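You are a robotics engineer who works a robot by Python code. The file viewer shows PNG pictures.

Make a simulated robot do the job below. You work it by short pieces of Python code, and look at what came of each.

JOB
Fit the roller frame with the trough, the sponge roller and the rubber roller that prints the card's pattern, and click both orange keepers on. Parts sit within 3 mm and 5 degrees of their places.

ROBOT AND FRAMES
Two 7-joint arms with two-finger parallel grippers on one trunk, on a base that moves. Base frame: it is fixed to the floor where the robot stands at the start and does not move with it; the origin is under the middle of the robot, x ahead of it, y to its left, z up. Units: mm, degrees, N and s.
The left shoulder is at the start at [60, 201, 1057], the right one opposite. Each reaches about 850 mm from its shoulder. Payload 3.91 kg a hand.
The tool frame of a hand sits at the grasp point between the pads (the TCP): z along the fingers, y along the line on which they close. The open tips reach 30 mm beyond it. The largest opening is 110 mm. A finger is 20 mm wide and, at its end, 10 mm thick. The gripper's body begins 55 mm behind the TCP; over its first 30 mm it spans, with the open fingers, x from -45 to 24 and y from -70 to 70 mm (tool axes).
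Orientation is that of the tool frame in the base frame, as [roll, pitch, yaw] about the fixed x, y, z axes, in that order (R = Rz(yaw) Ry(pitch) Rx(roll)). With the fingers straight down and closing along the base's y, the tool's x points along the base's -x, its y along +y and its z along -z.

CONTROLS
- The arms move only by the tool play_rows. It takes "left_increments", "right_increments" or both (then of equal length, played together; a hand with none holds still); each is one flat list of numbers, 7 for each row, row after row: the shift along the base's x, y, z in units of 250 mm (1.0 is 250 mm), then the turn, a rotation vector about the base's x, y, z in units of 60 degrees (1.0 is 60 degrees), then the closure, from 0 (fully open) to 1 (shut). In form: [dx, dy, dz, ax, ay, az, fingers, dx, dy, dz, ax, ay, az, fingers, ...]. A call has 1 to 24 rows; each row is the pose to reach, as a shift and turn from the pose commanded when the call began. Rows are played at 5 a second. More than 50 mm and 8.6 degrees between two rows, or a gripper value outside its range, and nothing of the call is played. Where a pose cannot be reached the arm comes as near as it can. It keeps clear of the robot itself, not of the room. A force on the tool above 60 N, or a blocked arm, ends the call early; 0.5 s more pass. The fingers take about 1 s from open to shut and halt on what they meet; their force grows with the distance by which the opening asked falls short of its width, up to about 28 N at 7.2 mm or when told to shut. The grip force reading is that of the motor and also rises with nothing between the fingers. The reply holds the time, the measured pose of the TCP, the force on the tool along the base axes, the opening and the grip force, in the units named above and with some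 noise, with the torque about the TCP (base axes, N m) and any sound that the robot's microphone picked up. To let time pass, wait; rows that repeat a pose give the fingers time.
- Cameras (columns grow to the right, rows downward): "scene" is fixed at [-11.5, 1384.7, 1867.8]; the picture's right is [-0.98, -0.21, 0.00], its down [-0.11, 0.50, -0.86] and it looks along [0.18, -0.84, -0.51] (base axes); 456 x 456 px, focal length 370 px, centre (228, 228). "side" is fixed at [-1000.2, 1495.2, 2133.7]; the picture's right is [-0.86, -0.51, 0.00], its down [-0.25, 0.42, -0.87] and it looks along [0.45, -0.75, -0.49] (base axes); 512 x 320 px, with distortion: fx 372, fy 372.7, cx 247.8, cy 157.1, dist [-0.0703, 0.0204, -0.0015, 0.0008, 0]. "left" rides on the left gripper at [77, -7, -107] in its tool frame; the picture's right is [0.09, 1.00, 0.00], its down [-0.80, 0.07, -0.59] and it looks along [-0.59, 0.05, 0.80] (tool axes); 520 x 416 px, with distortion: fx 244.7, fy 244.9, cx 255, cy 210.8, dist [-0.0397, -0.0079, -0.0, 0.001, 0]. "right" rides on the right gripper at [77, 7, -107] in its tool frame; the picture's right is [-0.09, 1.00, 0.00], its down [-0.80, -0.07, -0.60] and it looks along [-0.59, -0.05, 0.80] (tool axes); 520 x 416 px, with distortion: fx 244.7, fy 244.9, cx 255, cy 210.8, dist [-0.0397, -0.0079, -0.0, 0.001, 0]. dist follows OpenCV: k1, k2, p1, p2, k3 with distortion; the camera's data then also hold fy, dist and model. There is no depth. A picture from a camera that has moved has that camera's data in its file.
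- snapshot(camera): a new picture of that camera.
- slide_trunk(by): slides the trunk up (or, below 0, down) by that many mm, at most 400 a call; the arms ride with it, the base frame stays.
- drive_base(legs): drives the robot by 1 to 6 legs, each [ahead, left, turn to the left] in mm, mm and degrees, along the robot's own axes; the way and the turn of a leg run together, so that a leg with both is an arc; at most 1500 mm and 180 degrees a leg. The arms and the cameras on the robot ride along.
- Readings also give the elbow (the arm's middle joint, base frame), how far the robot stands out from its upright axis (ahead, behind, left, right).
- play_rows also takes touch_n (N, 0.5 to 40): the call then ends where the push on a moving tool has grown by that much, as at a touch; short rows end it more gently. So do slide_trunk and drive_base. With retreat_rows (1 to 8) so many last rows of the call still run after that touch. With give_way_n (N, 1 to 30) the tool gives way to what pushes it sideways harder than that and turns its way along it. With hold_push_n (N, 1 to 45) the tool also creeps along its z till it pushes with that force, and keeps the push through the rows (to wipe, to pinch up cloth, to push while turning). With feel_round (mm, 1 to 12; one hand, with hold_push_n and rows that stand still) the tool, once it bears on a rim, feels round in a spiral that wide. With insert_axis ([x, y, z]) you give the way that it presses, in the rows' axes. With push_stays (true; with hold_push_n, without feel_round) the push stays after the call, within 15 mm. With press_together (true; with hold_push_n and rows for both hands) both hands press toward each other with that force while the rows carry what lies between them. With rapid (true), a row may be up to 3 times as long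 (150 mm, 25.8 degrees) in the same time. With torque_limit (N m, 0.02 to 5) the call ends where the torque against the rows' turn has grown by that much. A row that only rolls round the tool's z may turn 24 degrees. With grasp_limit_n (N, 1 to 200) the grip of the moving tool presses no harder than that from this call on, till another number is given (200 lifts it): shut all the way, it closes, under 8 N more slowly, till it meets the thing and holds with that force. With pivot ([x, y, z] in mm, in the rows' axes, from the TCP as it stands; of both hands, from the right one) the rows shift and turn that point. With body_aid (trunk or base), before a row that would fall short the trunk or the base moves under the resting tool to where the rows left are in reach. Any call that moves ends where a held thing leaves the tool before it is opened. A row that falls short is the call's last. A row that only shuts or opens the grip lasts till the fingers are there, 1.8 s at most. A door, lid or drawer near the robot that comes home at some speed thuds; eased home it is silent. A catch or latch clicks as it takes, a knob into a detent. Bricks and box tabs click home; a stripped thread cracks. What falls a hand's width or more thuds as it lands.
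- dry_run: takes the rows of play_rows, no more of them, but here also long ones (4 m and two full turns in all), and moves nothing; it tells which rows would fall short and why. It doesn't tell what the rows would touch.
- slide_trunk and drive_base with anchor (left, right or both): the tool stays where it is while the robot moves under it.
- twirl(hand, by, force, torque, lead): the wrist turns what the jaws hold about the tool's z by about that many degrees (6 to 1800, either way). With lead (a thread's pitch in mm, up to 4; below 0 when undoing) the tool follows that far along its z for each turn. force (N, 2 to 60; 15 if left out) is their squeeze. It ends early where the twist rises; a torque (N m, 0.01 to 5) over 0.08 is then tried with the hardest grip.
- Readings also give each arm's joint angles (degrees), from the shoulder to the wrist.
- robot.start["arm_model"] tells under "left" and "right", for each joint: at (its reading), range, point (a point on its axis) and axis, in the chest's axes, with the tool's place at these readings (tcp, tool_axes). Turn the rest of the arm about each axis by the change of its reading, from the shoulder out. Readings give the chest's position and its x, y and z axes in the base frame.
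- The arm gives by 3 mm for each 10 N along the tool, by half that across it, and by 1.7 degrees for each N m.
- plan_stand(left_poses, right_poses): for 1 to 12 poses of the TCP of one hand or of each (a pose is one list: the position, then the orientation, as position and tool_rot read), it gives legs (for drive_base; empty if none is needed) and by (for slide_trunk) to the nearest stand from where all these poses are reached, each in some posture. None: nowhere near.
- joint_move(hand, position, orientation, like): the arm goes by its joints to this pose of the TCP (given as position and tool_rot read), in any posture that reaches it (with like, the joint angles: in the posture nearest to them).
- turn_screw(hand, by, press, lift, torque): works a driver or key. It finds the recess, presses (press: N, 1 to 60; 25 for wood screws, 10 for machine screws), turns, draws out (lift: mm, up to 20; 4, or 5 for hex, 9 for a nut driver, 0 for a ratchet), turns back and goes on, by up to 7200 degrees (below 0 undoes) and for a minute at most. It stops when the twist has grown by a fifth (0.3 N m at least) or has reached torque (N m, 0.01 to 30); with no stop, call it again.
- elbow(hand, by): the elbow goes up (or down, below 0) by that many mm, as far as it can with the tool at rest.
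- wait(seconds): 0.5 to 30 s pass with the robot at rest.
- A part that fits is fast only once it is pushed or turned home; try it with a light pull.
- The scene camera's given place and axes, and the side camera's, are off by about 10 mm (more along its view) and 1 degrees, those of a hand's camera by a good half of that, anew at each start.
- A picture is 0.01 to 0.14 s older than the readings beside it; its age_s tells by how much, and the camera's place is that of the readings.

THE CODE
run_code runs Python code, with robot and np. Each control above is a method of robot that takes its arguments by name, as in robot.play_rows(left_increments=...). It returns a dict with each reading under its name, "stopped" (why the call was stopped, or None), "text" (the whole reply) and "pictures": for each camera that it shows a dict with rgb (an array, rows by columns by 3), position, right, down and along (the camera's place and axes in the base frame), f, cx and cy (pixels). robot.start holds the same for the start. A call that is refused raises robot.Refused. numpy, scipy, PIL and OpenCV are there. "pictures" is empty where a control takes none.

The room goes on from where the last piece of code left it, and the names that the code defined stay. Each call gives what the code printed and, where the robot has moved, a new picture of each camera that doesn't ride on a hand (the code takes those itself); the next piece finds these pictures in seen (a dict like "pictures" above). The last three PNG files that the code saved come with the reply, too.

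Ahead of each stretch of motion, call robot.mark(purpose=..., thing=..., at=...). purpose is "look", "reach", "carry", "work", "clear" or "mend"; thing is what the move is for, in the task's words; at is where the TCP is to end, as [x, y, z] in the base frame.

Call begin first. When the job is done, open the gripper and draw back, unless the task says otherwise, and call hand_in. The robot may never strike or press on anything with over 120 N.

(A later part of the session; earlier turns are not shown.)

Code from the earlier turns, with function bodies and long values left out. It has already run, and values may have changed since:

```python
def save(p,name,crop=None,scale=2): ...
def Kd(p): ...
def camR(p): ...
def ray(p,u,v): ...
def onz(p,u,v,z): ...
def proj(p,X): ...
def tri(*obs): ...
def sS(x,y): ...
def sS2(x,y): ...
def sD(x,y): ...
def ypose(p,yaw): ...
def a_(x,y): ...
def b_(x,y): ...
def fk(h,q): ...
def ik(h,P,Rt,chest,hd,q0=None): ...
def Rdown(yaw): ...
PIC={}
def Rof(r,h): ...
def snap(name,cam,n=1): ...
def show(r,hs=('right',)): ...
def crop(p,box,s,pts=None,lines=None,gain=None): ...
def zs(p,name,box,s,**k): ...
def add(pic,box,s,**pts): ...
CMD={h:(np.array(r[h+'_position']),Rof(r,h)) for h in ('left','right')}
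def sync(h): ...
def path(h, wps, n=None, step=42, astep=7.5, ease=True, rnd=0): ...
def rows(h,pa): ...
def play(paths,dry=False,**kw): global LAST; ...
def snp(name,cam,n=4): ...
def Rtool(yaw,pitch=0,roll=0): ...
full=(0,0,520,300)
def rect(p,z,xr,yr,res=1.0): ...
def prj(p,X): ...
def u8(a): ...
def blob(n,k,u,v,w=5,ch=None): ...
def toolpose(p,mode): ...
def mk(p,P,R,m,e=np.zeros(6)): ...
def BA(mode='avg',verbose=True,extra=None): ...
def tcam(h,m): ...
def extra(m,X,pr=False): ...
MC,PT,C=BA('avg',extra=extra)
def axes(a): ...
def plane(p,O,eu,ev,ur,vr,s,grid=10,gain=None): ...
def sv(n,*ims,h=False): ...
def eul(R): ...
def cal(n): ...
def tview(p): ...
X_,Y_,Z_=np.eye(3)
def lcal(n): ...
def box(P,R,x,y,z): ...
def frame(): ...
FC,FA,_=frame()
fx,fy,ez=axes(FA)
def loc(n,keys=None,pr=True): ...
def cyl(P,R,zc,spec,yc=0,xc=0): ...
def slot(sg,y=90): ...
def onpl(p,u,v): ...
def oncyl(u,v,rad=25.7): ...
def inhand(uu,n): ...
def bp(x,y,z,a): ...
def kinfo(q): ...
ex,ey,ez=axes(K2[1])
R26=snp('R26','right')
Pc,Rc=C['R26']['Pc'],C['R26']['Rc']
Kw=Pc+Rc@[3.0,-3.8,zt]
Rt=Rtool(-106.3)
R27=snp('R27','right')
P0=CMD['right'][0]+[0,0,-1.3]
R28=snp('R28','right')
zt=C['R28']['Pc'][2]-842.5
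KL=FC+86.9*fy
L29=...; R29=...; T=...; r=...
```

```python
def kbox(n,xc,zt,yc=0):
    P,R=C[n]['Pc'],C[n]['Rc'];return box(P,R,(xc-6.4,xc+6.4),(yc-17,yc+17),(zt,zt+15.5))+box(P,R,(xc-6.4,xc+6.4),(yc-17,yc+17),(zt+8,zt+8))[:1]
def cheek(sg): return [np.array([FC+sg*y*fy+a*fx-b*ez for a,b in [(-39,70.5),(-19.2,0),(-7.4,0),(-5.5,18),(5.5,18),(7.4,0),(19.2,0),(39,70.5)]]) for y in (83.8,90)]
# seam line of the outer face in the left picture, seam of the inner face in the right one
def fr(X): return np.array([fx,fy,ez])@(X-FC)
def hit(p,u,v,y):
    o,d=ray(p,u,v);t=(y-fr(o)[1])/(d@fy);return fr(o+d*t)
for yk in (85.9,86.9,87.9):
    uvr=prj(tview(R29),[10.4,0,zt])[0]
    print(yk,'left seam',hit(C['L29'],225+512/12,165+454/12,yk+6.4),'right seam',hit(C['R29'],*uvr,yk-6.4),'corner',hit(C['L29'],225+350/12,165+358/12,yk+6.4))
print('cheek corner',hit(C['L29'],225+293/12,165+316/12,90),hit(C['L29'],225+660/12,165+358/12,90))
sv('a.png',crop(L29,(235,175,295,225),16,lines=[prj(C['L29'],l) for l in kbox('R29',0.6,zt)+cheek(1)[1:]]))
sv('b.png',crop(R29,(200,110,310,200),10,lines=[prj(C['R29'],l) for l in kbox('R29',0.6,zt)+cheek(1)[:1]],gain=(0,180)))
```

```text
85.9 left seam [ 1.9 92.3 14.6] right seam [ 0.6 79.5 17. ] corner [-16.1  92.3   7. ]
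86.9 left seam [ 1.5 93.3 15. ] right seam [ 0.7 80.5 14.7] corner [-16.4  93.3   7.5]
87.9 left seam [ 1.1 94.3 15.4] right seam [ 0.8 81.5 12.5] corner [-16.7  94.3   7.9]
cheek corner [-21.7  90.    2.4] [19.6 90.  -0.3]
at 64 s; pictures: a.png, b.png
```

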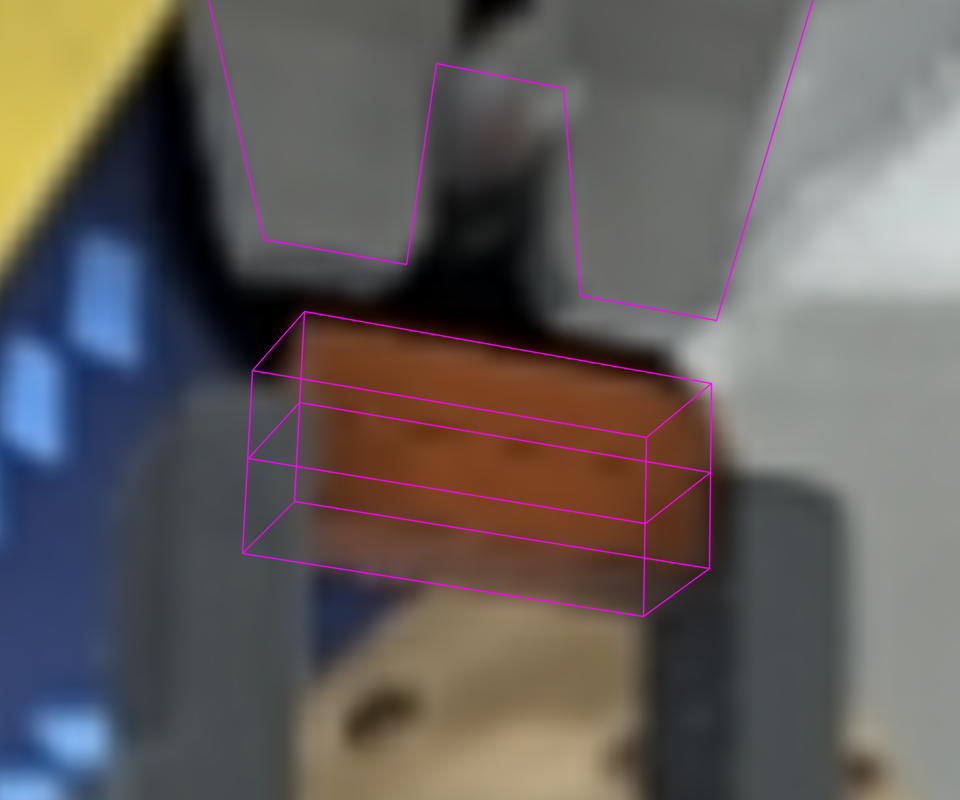

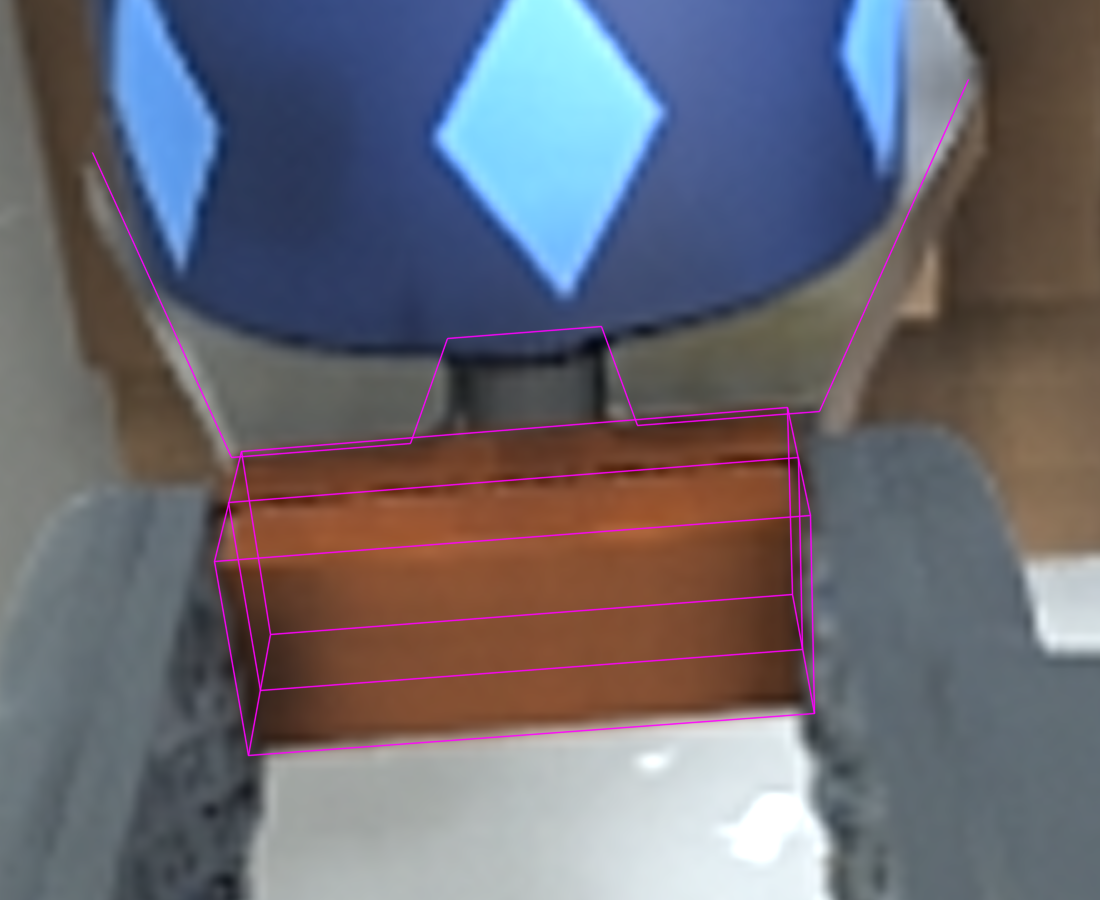

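```python
P0,Rt=CMD['right']
r=play({'right':[(P0-0.3*fx+[0,0,-d],Rt,1.) for d in (3,6,8,10,12,13.5,15,16.5)]},touch_n=4)
R30=snp('R30','right');loc('R30');L30=snp('L30','left');lcal('L30')
sv('a.png',crop(L30,(235,165,295,220),14))
sv('b.png',*[plane(tview(p),[0,0,zt],Y_,-X_,(-30,30),(-20,12),16,grid=5) for p in (R30,)])
```

```text
t 65.7 stopped None
right [672.5, 451.5, 978.9] [-179.8, 0.0, -84.6] F [-1.2, 0.8, 2.9] T [0.0, 0.07, 0.04] w 32.9 28.4
  | right joints allow a turn about the tool's z of: [210.0, -150.0]
  | heard: snap
R30 cam in tool [  77.9    7.9 -107.9]
R30 8 pts rms 0.21 read [672.  451.1 979.4] fix [671.4 449.4 979.3] [-180.     0.   -84.7] in frame [ 0.4 87.2 32.8]
L30 cam in tool [  77.3   -7.  -106.1]
at 66 s; pictures: scene, side, a.png, b.png
```

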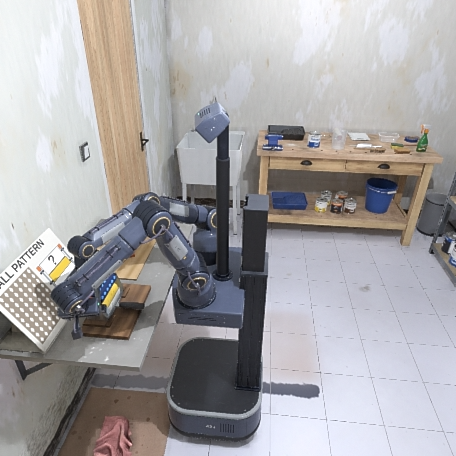

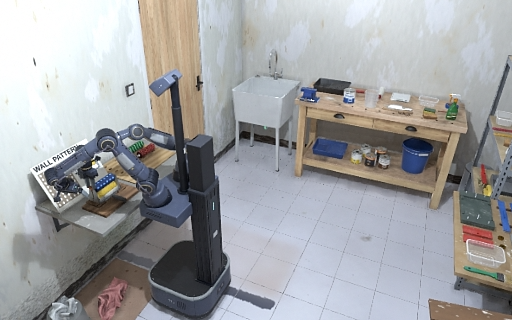

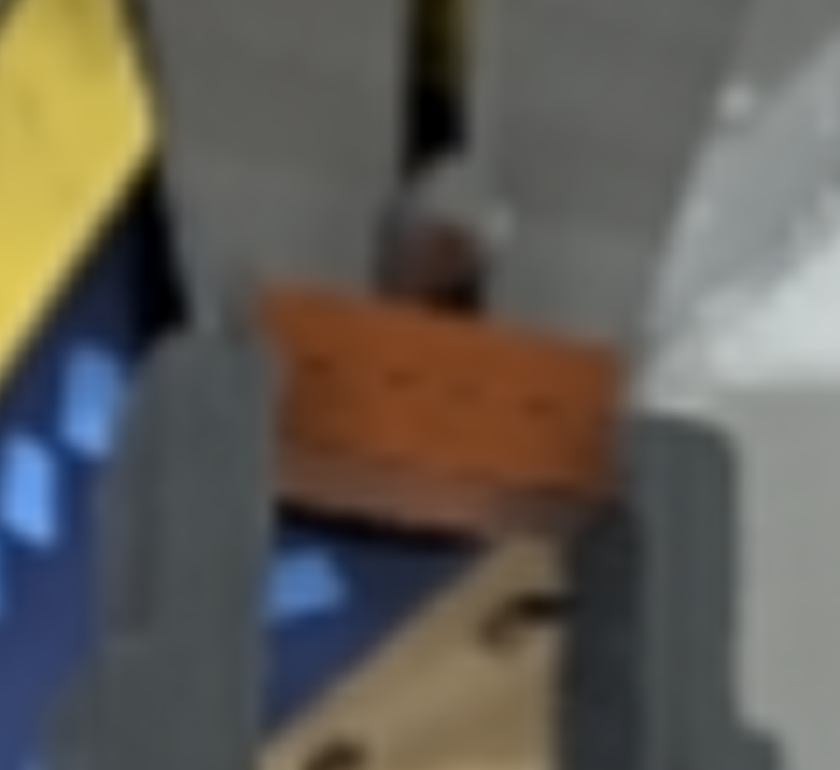

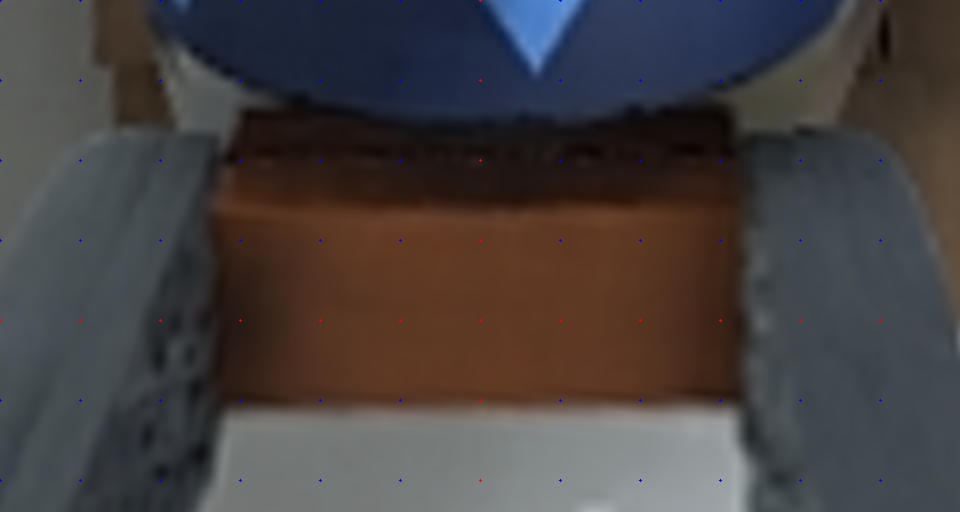

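```python
robot.mark(purpose='work',thing='orange keeper',at=[671.5,451,978.5])
P0,Rt=CMD['right']
r=play({'right':[(P0+[0,0,-d],Rt,1.) for d in (1.5,3,3)]})
R31=snp('R31','right');loc('R31')
r=play({'right':[(P0+[0,0,d],Rt,1.) for d in (0,2,3.3,3.3,3.3)]})
R32=snp('R32','right');loc('R32');L32=snp('L32','left');lcal('L32')
sv('a.png',crop(L30,(225,110,305,220),7),crop(L32,(225,110,305,220),7),h=True)
```

```text
t 66.3 stopped None
right [669.9, 450.9, 979.1] [179.9, 0.0, -84.6] F [-0.5, -0.8, 7.9] T [-0.04, 0.14, 0.01] w 32.9 28.3
  | right joints allow a turn about the tool's z of: [210.0, -150.0]
R31 cam in tool [  77.6    6.3 -106.5]
R31 8 pts rms 0.23 read [670.3 450.8 979. ] fix [670.9 449.7 978.3] [179.9   0.1 -84.7] in frame [-0.1 87.5 31.9]
t 67.7 stopped None
right [671.1, 449.7, 980.6] [-179.9, 0.1, -84.7] F [0.4, 0.0, -0.4] T [-0.03, -0.03, -0.02] w 32.9 28.2
  | right joints allow a turn about the tool's z of: [210.0, -150.0]
  | heard: pop
R32 cam in tool [  76.4    6.6 -108.1]
R32 8 pts rms 0.22 read [671.1 449.8 981. ] fix [671.4 449.9 981.4] [-179.9    0.   -84.7] in frame [ 0.4 87.6 35. ]
L32 cam in tool [  77.1   -7.  -106.2]
at 68 s; pictures: scene, side, a.png
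```

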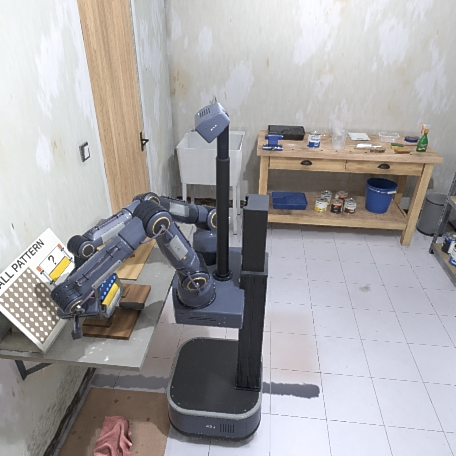

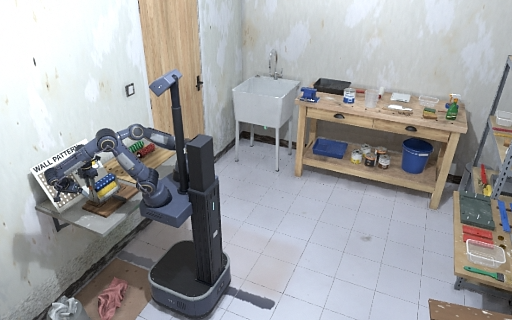

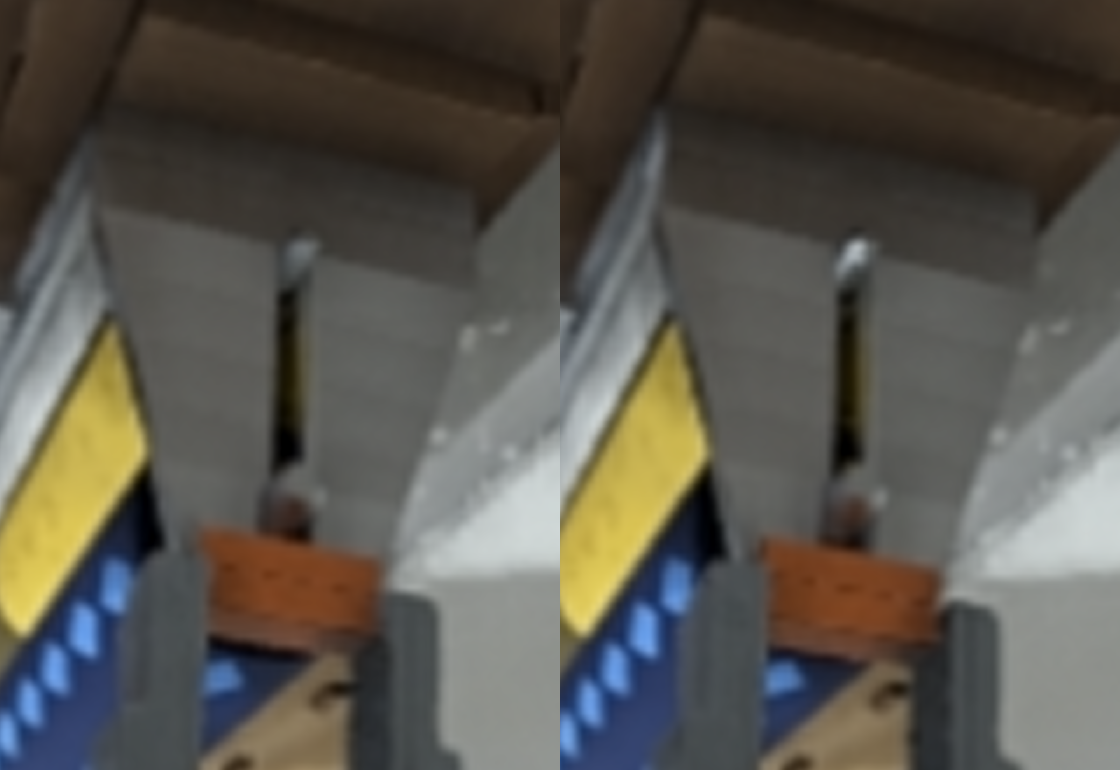

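```python
robot.mark(purpose='work',thing='orange keeper',at=[671.5,451,978.5])
P1,Rt=CMD['right']
r=play({'right':[(P1+[0,0,d],Rt,1.) for d in (5,10)]})
R33=snp('R33','right');P,_=loc('R33')
sv('b.png',*[plane(tview(p),[0,0,zt],Y_,-X_,(-30,30),(-20,12),16,grid=5) for p in (R33,)])
e=fr(P)[:2]-[0,87.5];P1=P1-0.6*(e[0]*fx+e[1]*fy)
if abs(e).max()<1.3:
    r=play({'right':[(P1+[0,0,d],Rt,1.) for d in (6,3,0,-3,-6,-9,-11,-11)]},touch_n=22)
    R34=snp('R34','right');loc('R34');L34=snp('L34','left');lcal('L34')
    sv('a.png',crop(L30,(225,110,305,220),7),crop(L34,(225,110,305,220),7),h=True)
    sv('b.png',*[plane(tview(p),[0,0,zt],Y_,-X_,(-30,30),(-20,12),16,grid=5) for p in (R33,R34)])
```

```text
t 68.5 stopped None
right [671.5, 451.2, 991.9] [-179.9, 0.1, -84.7] F [0.2, 0.5, 0.5] T [-0.02, -0.01, -0.01] w 32.9 27.4
  | right joints allow a turn about the tool's z of: [210.0, -150.0]
R33 cam in tool [  77.3    6.6 -107.1]
R33 8 pts rms 0.22 read [671.6 451.1 992. ] fix [671.  449.5 990.6] [-179.9    0.1  -84.7] in frame [-0.  87.3 44.1]
t 70.2 stopped None
right [670.6, 450.8, 978.3] [-179.9, 0.2, -84.6] F [1.1, 0.4, 14.5] T [-0.12, 0.09, 0.0] w 32.9 28.8
  | right joints allow a turn about the tool's z of: [210.0, -150.0]
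  | heard: snap
R34 cam in tool [  77.4    7.5 -106.6]
R34 8 pts rms 0.2 read [670.5 450.7 978.2] fix [671.1 449.5 978.2] [-179.9    0.3  -84.8] in frame [ 0.1 87.2 31.7]
L34 cam in tool [  77.6   -6.4 -106. ]
at 70 s; pictures: scene, side, a.png, b.png
```

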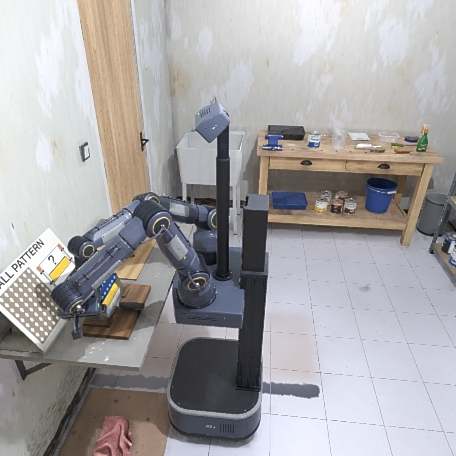

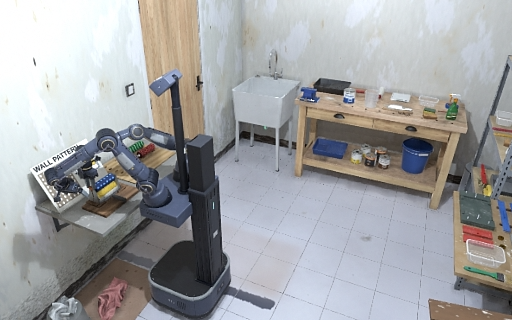

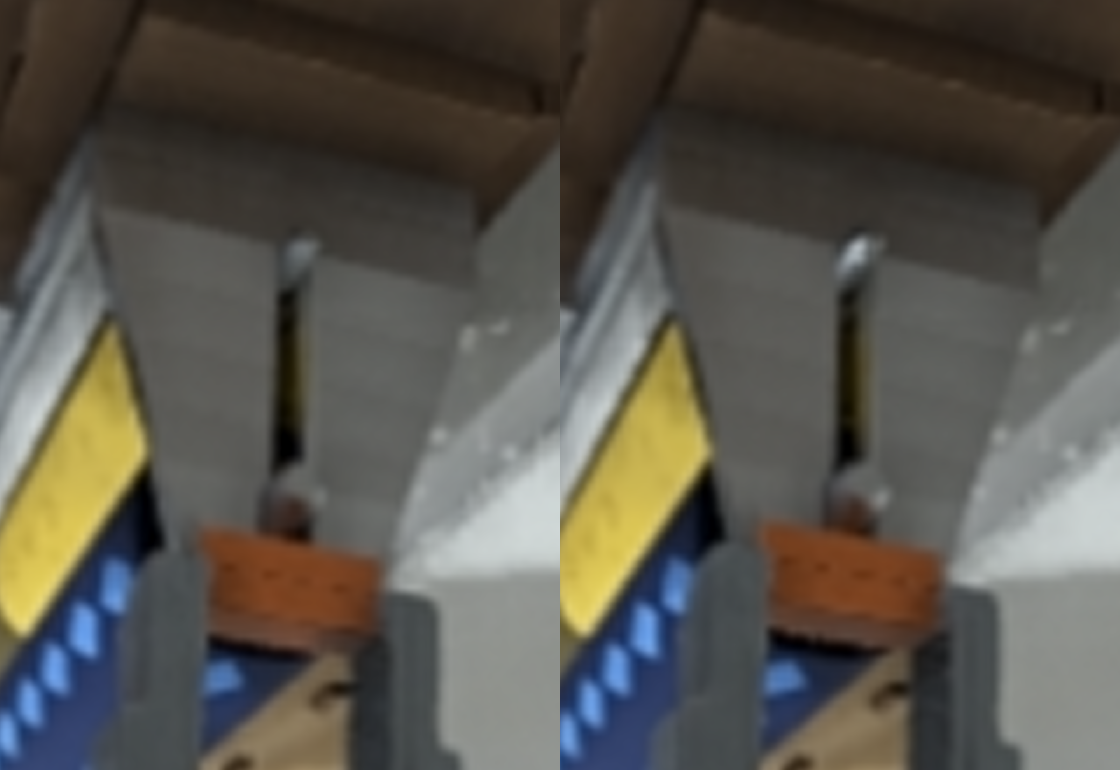

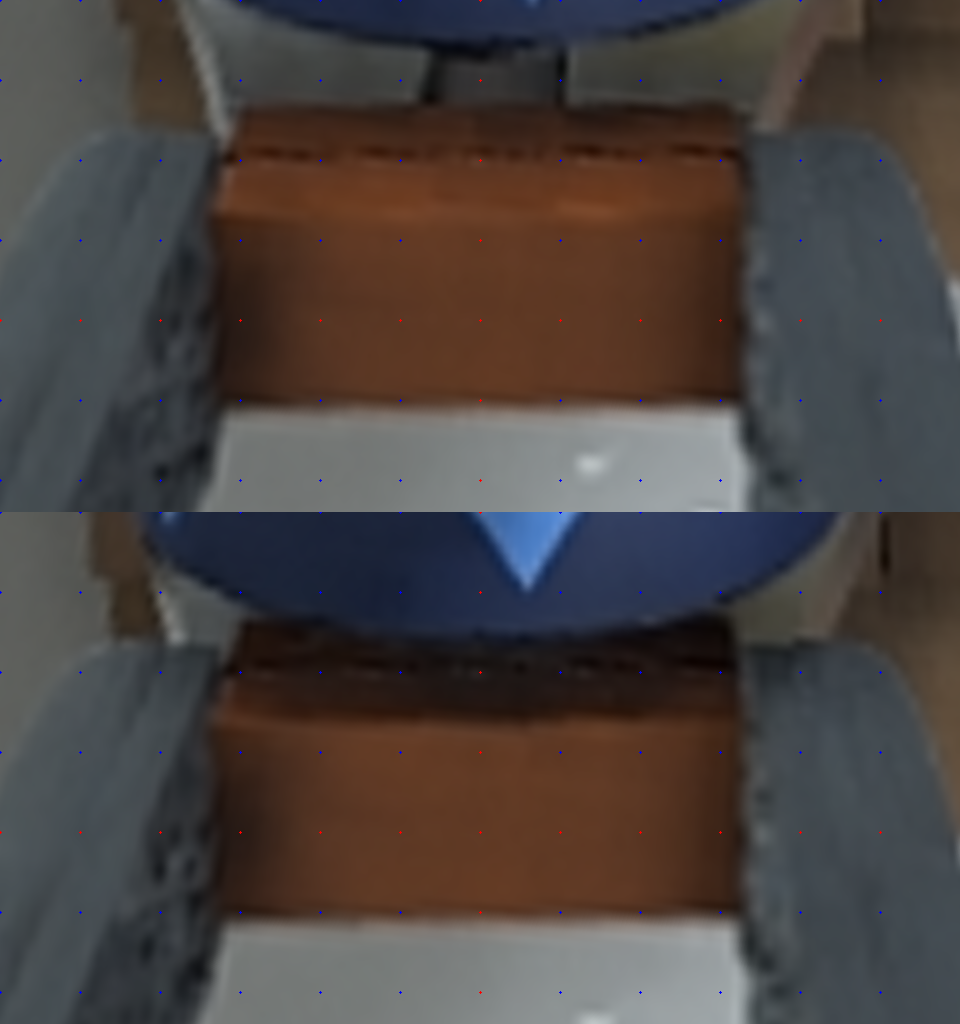

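```python
r=play({'right':[(P1+[0,0,d],Rt,1.) for d in (-7,-4.5,-3.2,-3.2,-3.2)]})
R35=snp('R35','right');loc('R35')
```

```text
t 71.3 stopped None
right [670.7, 450.9, 978.3] [179.9, 0.2, -84.7] F [-0.7, 0.5, 2.3] T [0.05, 0.07, -0.04] w 32.9 28.4
  | right joints allow a turn about the tool's z of: [210.0, -150.0]
R35 cam in tool [  77.     6.1 -108. ]
R35 7 pts rms 0.22 read [671.1 450.8 978.7] fix [671.4 449.6 978.1] [179.9   0.1 -84.8] in frame [ 0.4 87.3 31.7]
at 71 s; pictures: scene, side
```

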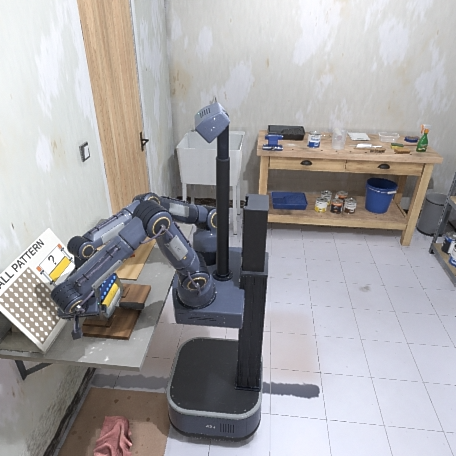

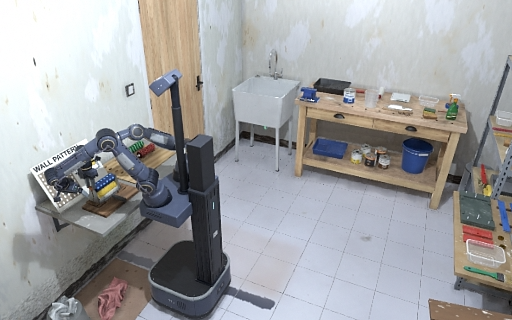

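```python
r=play({'right':[(P1+[0,0,d],Rt,1.) for d in (-2,-1.2,-0.8,-0.8,-0.8,-0.8)]})
R36=snp('R36','right');loc('R36');L36=snp('L36','left');lcal('L36')
sv('a.png',crop(L34,(225,110,305,220),7),crop(L36,(225,110,305,220),7),h=True)
```

```text
t 72.6 stopped None
right [669.3, 451.4, 979.5] [-179.9, 0.0, -84.6] F [0.8, 0.0, 0.2] T [0.01, 0.0, 0.01] w 32.9 28.2
  | right joints allow a turn about the tool's z of: [210.0, -150.0]
  | heard: pop
R36 cam in tool [  77.8    5.5 -107.3]
R36 8 pts rms 0.21 read [670.  451.1 979.7] fix [670.8 449.6 980.6] [-179.9    0.   -84.7] in frame [-0.2 87.4 34.1]
L36 cam in tool [  77.1   -7.  -106.2]
at 73 s; pictures: scene, side, a.png
```

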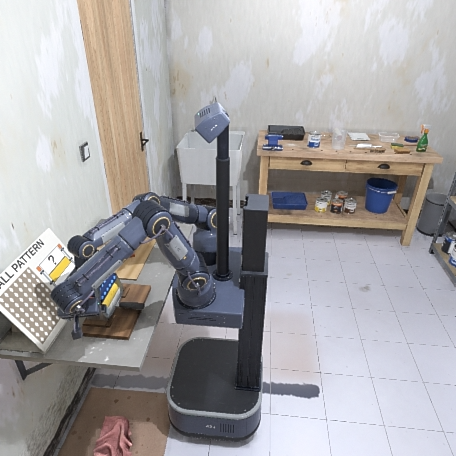

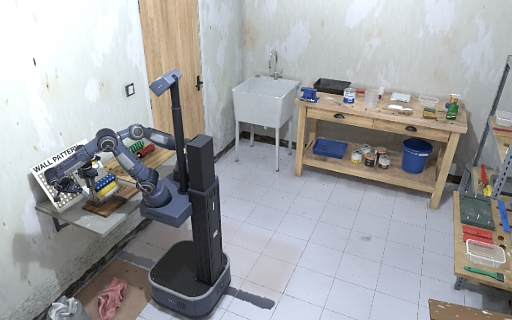

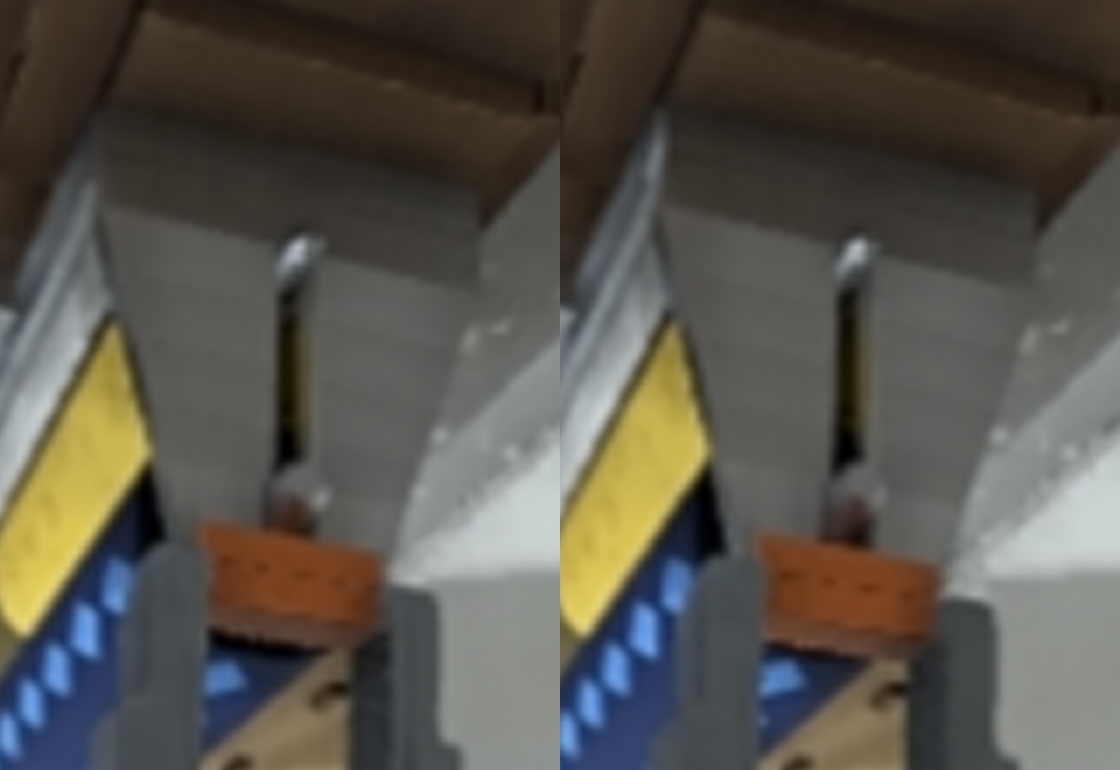

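```python
import io,contextlib
def step(ds,name,**kw):
    with contextlib.redirect_stdout(io.StringIO()):
        r=play({'right':[(P1+[0,0,d],Rt,1.) for d in ds]},**kw);snp(name,'right',2);P,R=loc(name)
    h=[l for l in r['text'].split('\n') if 'heard' in l]
    with np.printoptions(precision=2): print(round(ds[-1],1),'t',r['t'],'F',r['right_contact_force'],'T',r['right_torque'],'at',fr(P),eul(R),h,r['stopped'] or '')
    return r,h
step((4,9,9,4,1.5,0.5,0.5),'q')
for d in (-0.5,-1.4,-2.3,-3.2,-4.1,-5.0):
    r,h=step((d,d,d),'q')
    if h: break
r,h=step((-8,-12,-15,-17,-17,-17),'R37')
sv('b.png',*[plane(tview(PIC[p]),[0,0,zt],Y_,-X_,(-30,30),(-20,12),16,grid=5) for p in ('R33','R37')])
print(r['text'])
```

```text
0.5 t 74.3 F [0.6, 0.0, 0.1] T [0.0, -0.03, 0.01] at [ 0.28 87.73 35.02] [-179.97    0.02  -84.72] [] 
-0.5 t 75.0 F [0.1, -0.4, -0.2] T [-0.01, -0.02, 0.03] at [ 0.74 87.74 34.11] [179.99  -0.01 -84.7 ] [] 
-1.4 t 75.8 F [-1.1, -0.4, -0.6] T [-0.04, 0.01, 0.0] at [ 0.   87.68 33.3 ] [-179.98   -0.01  -84.71] [] 
-2.3 t 76.4 F [0.3, 0.8, 1.9] T [-0.04, -0.02, -0.02] at [ 0.2  87.68 32.72] [-179.93    0.04  -84.73] [] 
-3.2 t 77.1 F [0.2, -1.2, 2.4] T [-0.04, 0.01, -0.03] at [ 0.5  87.38 31.7 ] [179.88   0.07 -84.68] ['heard: snap'] 
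-17 t 78.4 F [-1.6, -1.3, 26.6] T [-0.19, 0.06, 0.0] at [ 0.45 87.41 31.46] [-179.84    0.32  -84.77] [] 
t: 78.4
left_position: [595.2, 601.2, 1033.9]
left_tool_rot: [179.8, 34.0, 110.1]
left_contact_force: [0.3, 0.1, -0.5]
left_mean force: [-0.01, 0.03, 0.11]
left_torque: [0.02, -0.02, 0.01]
left_gripper_width: 110.0
left_gripper_force: 0.1
left_joint angles: [25.7, 15.4, -24.6, 88.7, 21.2, 82.4, -130.4]
left_elbow: [385.2, 491.5, 1348.9]
right_position: [671.4, 451.5, 977.5]
right_tool_rot: [-179.7, 0.3, -84.7]
right_contact_force: [-1.6, -1.3, 26.6]
right_mean force: [-1.71, -2.57, 27.16]
right_torque: [-0.19, 0.06, 0.0]
right_gripper_width: 32.9
right_gripper_force: 28.0
right_joint angles: [-50.2, 76.8, 12.0, 37.4, -23.3, 83.5, -29.0]
right_elbow: [543.7, 167.3, 1216.1]
right joints allow a turn about the tool's z of: [210.0, -150.0]
trunk travel left (down, up): [-501.0, 89.0]
robot x, y, heading: [273.9, 128.5, 5.4]
stands out: [479.0, 287.0, 613.0, 298.0]
chest position: [277.4, 129.8, 1056.1]
chest axes: [[0.9955, 0.0951, -0.0003], [-0.0951, 0.9955, -0.0009], [0.0002, 0.0009, 1.0]]
at 78 s; pictures: scene, side, b.png
```

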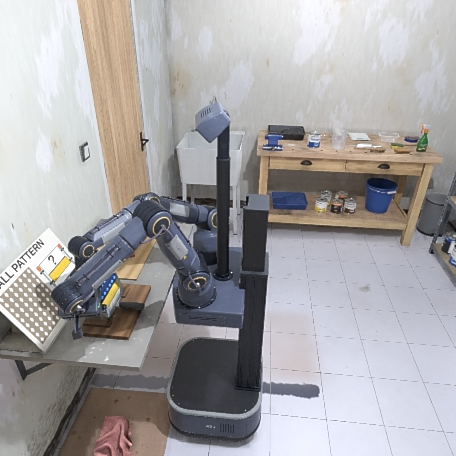

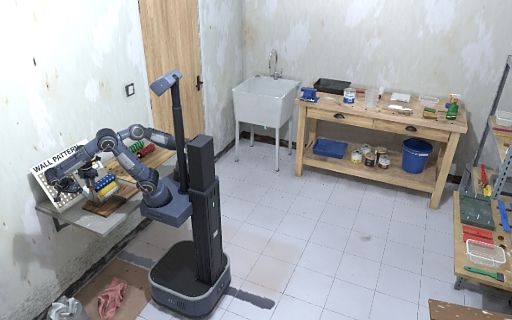

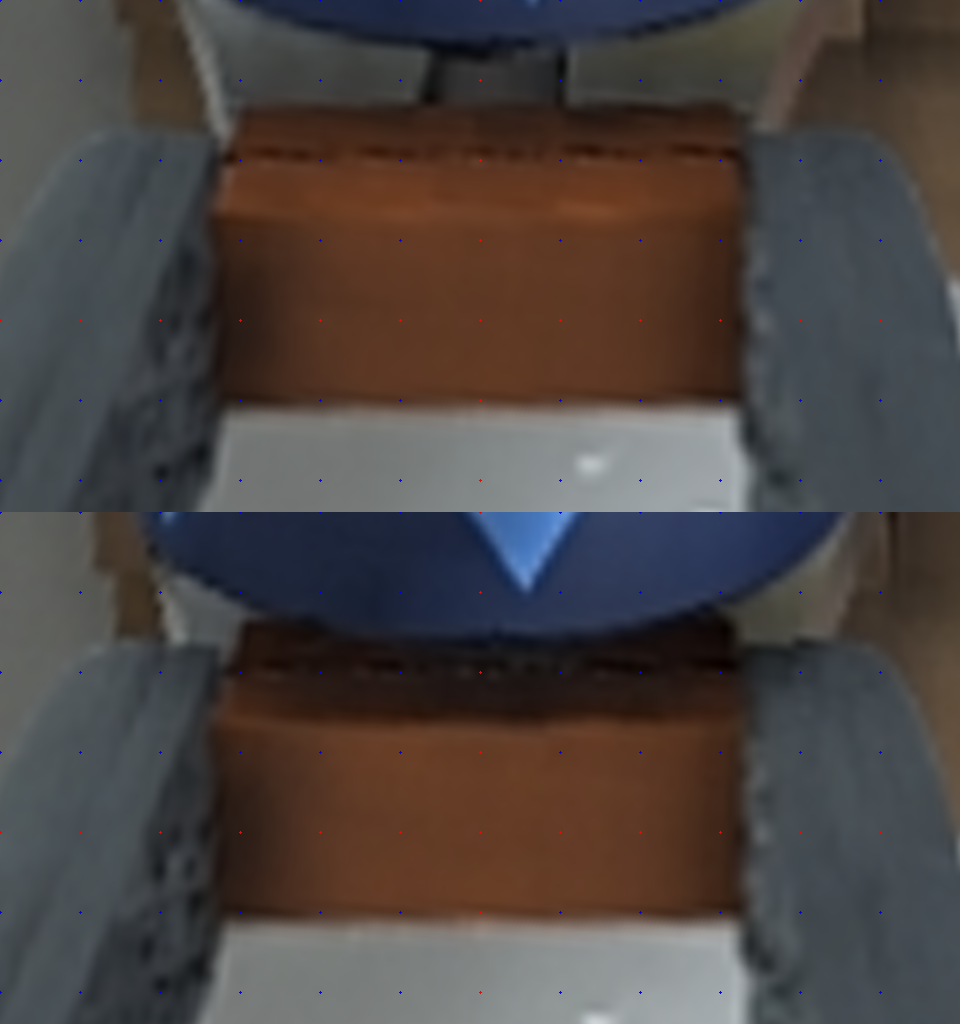

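```python
r,h=step((-11,-6,-4,-3.4,-3.4,-3.4),'q');print(r['right_mean force'])
for d in (-3.0,-2.7,-2.4,-2.1):
    if h or r['right_mean force'][2]<-0.8: break
    r,h=step((d,d,d),'q');print(r['right_mean force'])
```

```text
-3.4 t 79.7 F [1.7, -0.1, 1.6] T [0.08, 0.0, 0.03] at [ 0.21 87.57 31.46] [-179.86    0.07  -84.66] [] 
[2.1, 0.44, 1.83]
-3.0 t 80.4 F [1.2, 0.1, -0.3] T [0.04, -0.04, 0.1] at [-0.08 87.51 31.53] [-179.9     0.06  -84.58] [] 
[1.93, 0.49, -0.25]
-2.7 t 81.1 F [-2.0, -0.4, 1.7] T [0.0, 0.03, 0.0] at [-0.29 87.9  32.62] [179.95  -0.05 -84.71] ['heard: pop'] 
[-0.2, -0.17, 1.95]
at 81 s; pictures: scene, side
```

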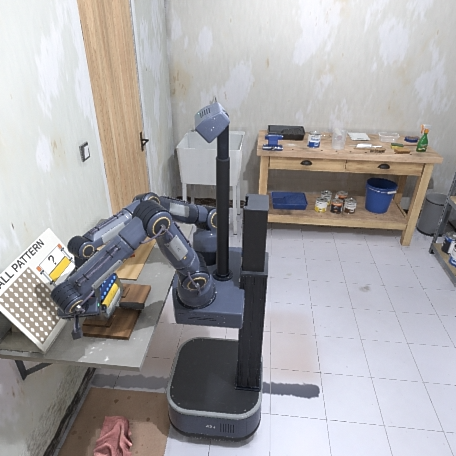

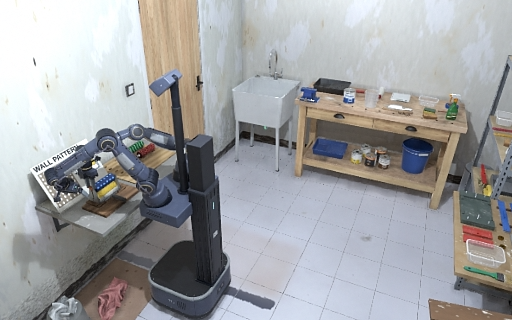

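```python
r,h=step((-5,-8,-10,-7,-4.2,-4.2),'R38');L38=snp('L38','left',8);lcal('L38')
if h and 'pop' not in h[0]:
    r=play({'right':[(P1+[0,0,-4.2],Rt,0.58)]})
    R39=snp('R39','right');loc('R39');L39=snp('L39','left',8);lcal('L39')
    sv('a.png',crop(L38,(235,165,295,220),10),crop(L39,(235,165,295,220),10),h=True)
    sv('b.png',*[plane(C[p],KL+8*ez,-fx,fy,(-30,30),(-20,12),16,grid=5) for p in ('R38','R39')])
```

```text
-4.2 t 82.4 F [-0.3, -0.8, 3.0] T [0.04, 0.03, 0.05] at [ 0.17 87.5  31.47] [179.93   0.04 -84.64] ['heard: snap'] 
L38 cam in tool [  77.9   -6.9 -104.7]
t 83.2 stopped None
right [670.3, 451.2, 976.3] [179.9, -0.1, -84.6] F [-0.1, 0.5, 1.2] T [0.02, 0.0, -0.03] w 46.8 0.0
  | right joints allow a turn about the tool's z of: [210.0, -150.0]
R39 cam in tool [  77.3    6.2 -108.3]
R39 6 pts rms 0.18 read [670.7 451.1 976.9] fix [671.2 449.8 976.6] [179.9  -0.1 -84.6] in frame [ 0.2 87.6 30.1]
L39 cam in tool [  77.9   -6.9 -104.7]
at 83 s; pictures: scene, side, a.png, b.png
```

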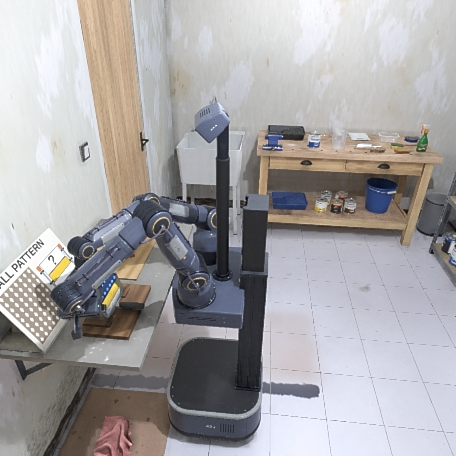

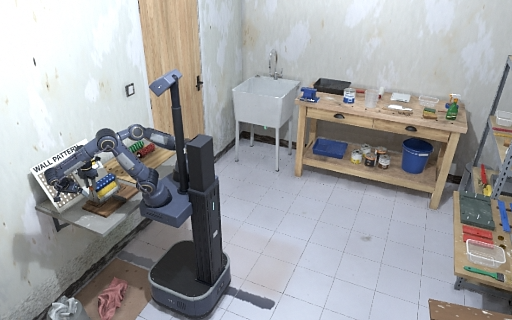

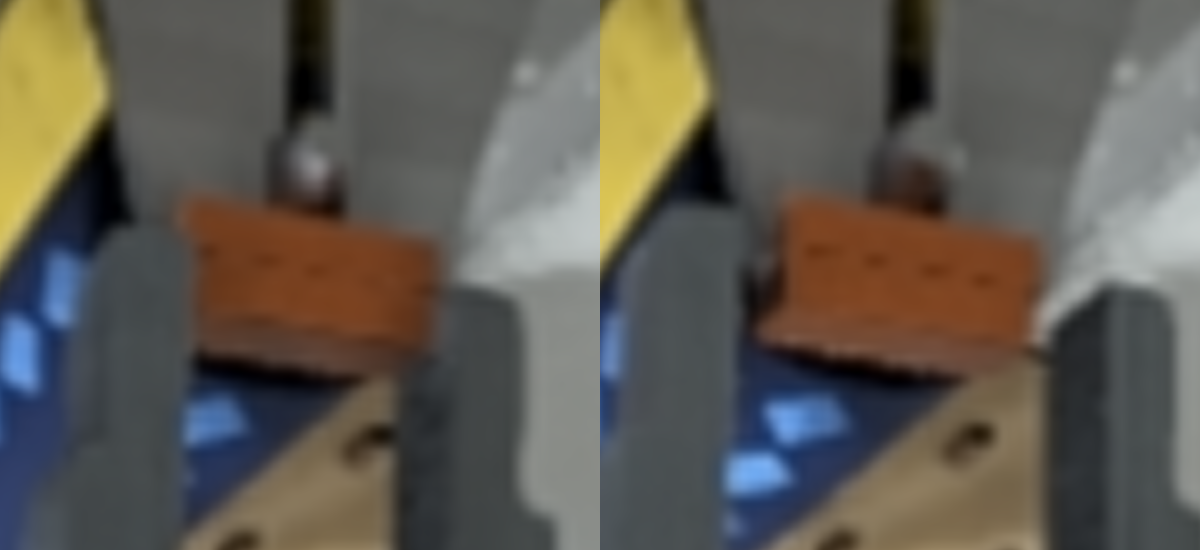

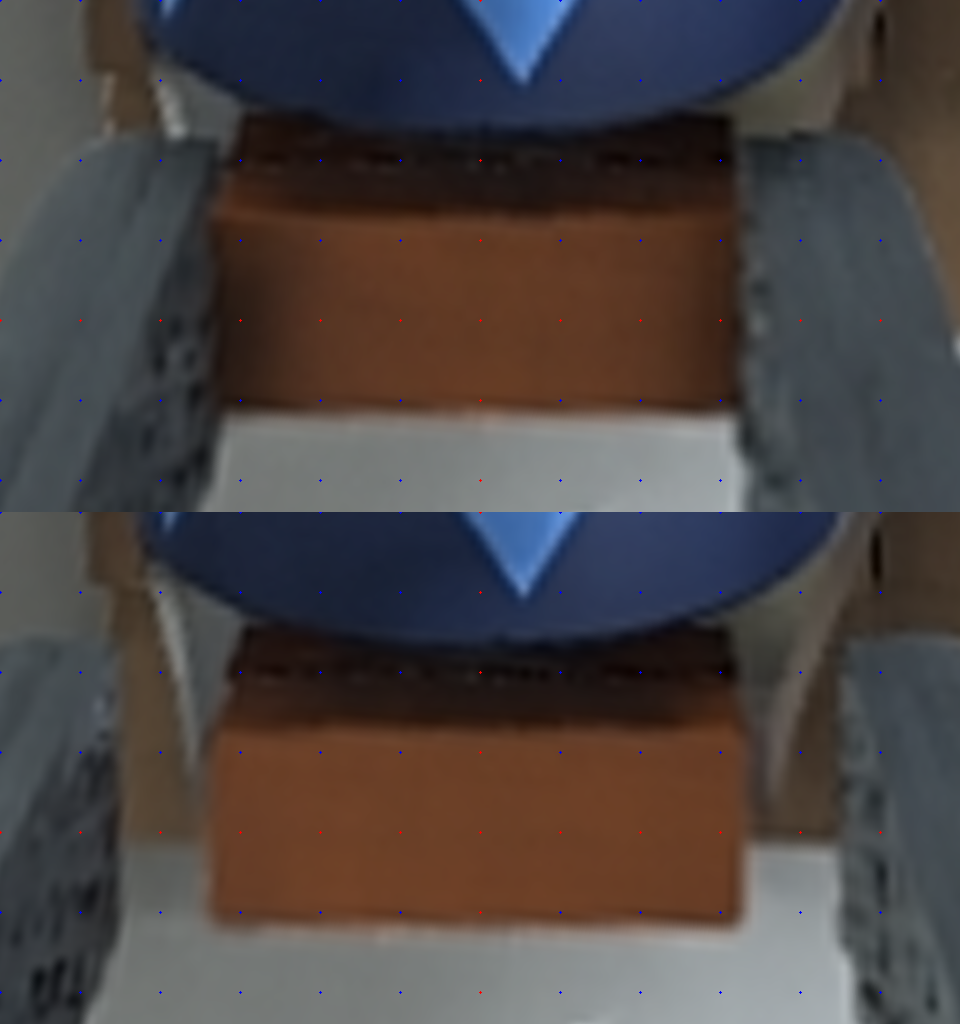

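```python
robot.mark(purpose='clear',thing='orange keeper',at=[673,440,1020])
CMD['right']=(C['R39']['Pc']+[0,0.8,0.3],CMD['right'][1])
pa=path('right',[((671,450,1020),None,0.55),((700,260,1024),Rtool(-78),0.5),((733,20,950),Rtool(-60.7),0.5),((737.5,-4.3,920),None,0.5),((737.5,-4.3,890),None,0.5)],rnd=0.6)
r=play({'right':pa[:2]})
robot.mark(purpose='reach',thing='second orange keeper',at=[737,-4,868.5])
r=play({'right':pa[2:]})
R40=snp('R40','right');cal('R40');zs(R40,'a.png',full,2.5);print(C['R40']['Pc'],eul(C['R40']['Rc']))
zt1=zt;zt=C['R40']['Pc'][2]-842.5
sv('b.png',plane(tview(R40),[0,0,zt],Y_,-X_,(-35,35),(-25,20),16,grid=5))
L40=snp('L40','left',8);lcal('L40');zs(L40,'c.png',(200,130,310,260),7)
```

```text
t 84.2 stopped None
right [671.2, 433.8, 1018.2] [179.9, -0.2, -84.0] F [0.0, 1.5, 0.4] T [0.01, -0.01, 0.02] w 50.0 0.1
  | right joints allow a turn about the tool's z of: [220.0, -150.0]
t 87.9 stopped None
right [738.1, -2.8, 891.0] [-179.9, 0.2, -60.7] F [-0.7, 0.6, 0.4] T [0.05, 0.02, 0.0] w 56.0 0.1
  | right joints allow a turn about the tool's z of: [330.0, -110.0]
R40 cam in tool [  77.8    6.6 -106.5]
[738.5  -3.1 890.7] [-179.9    0.2  -60.8]
L40 cam in tool [  78.1   -6.9 -104.6]
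at 88 s; pictures: scene, side, a.png, b.png, c.png
```

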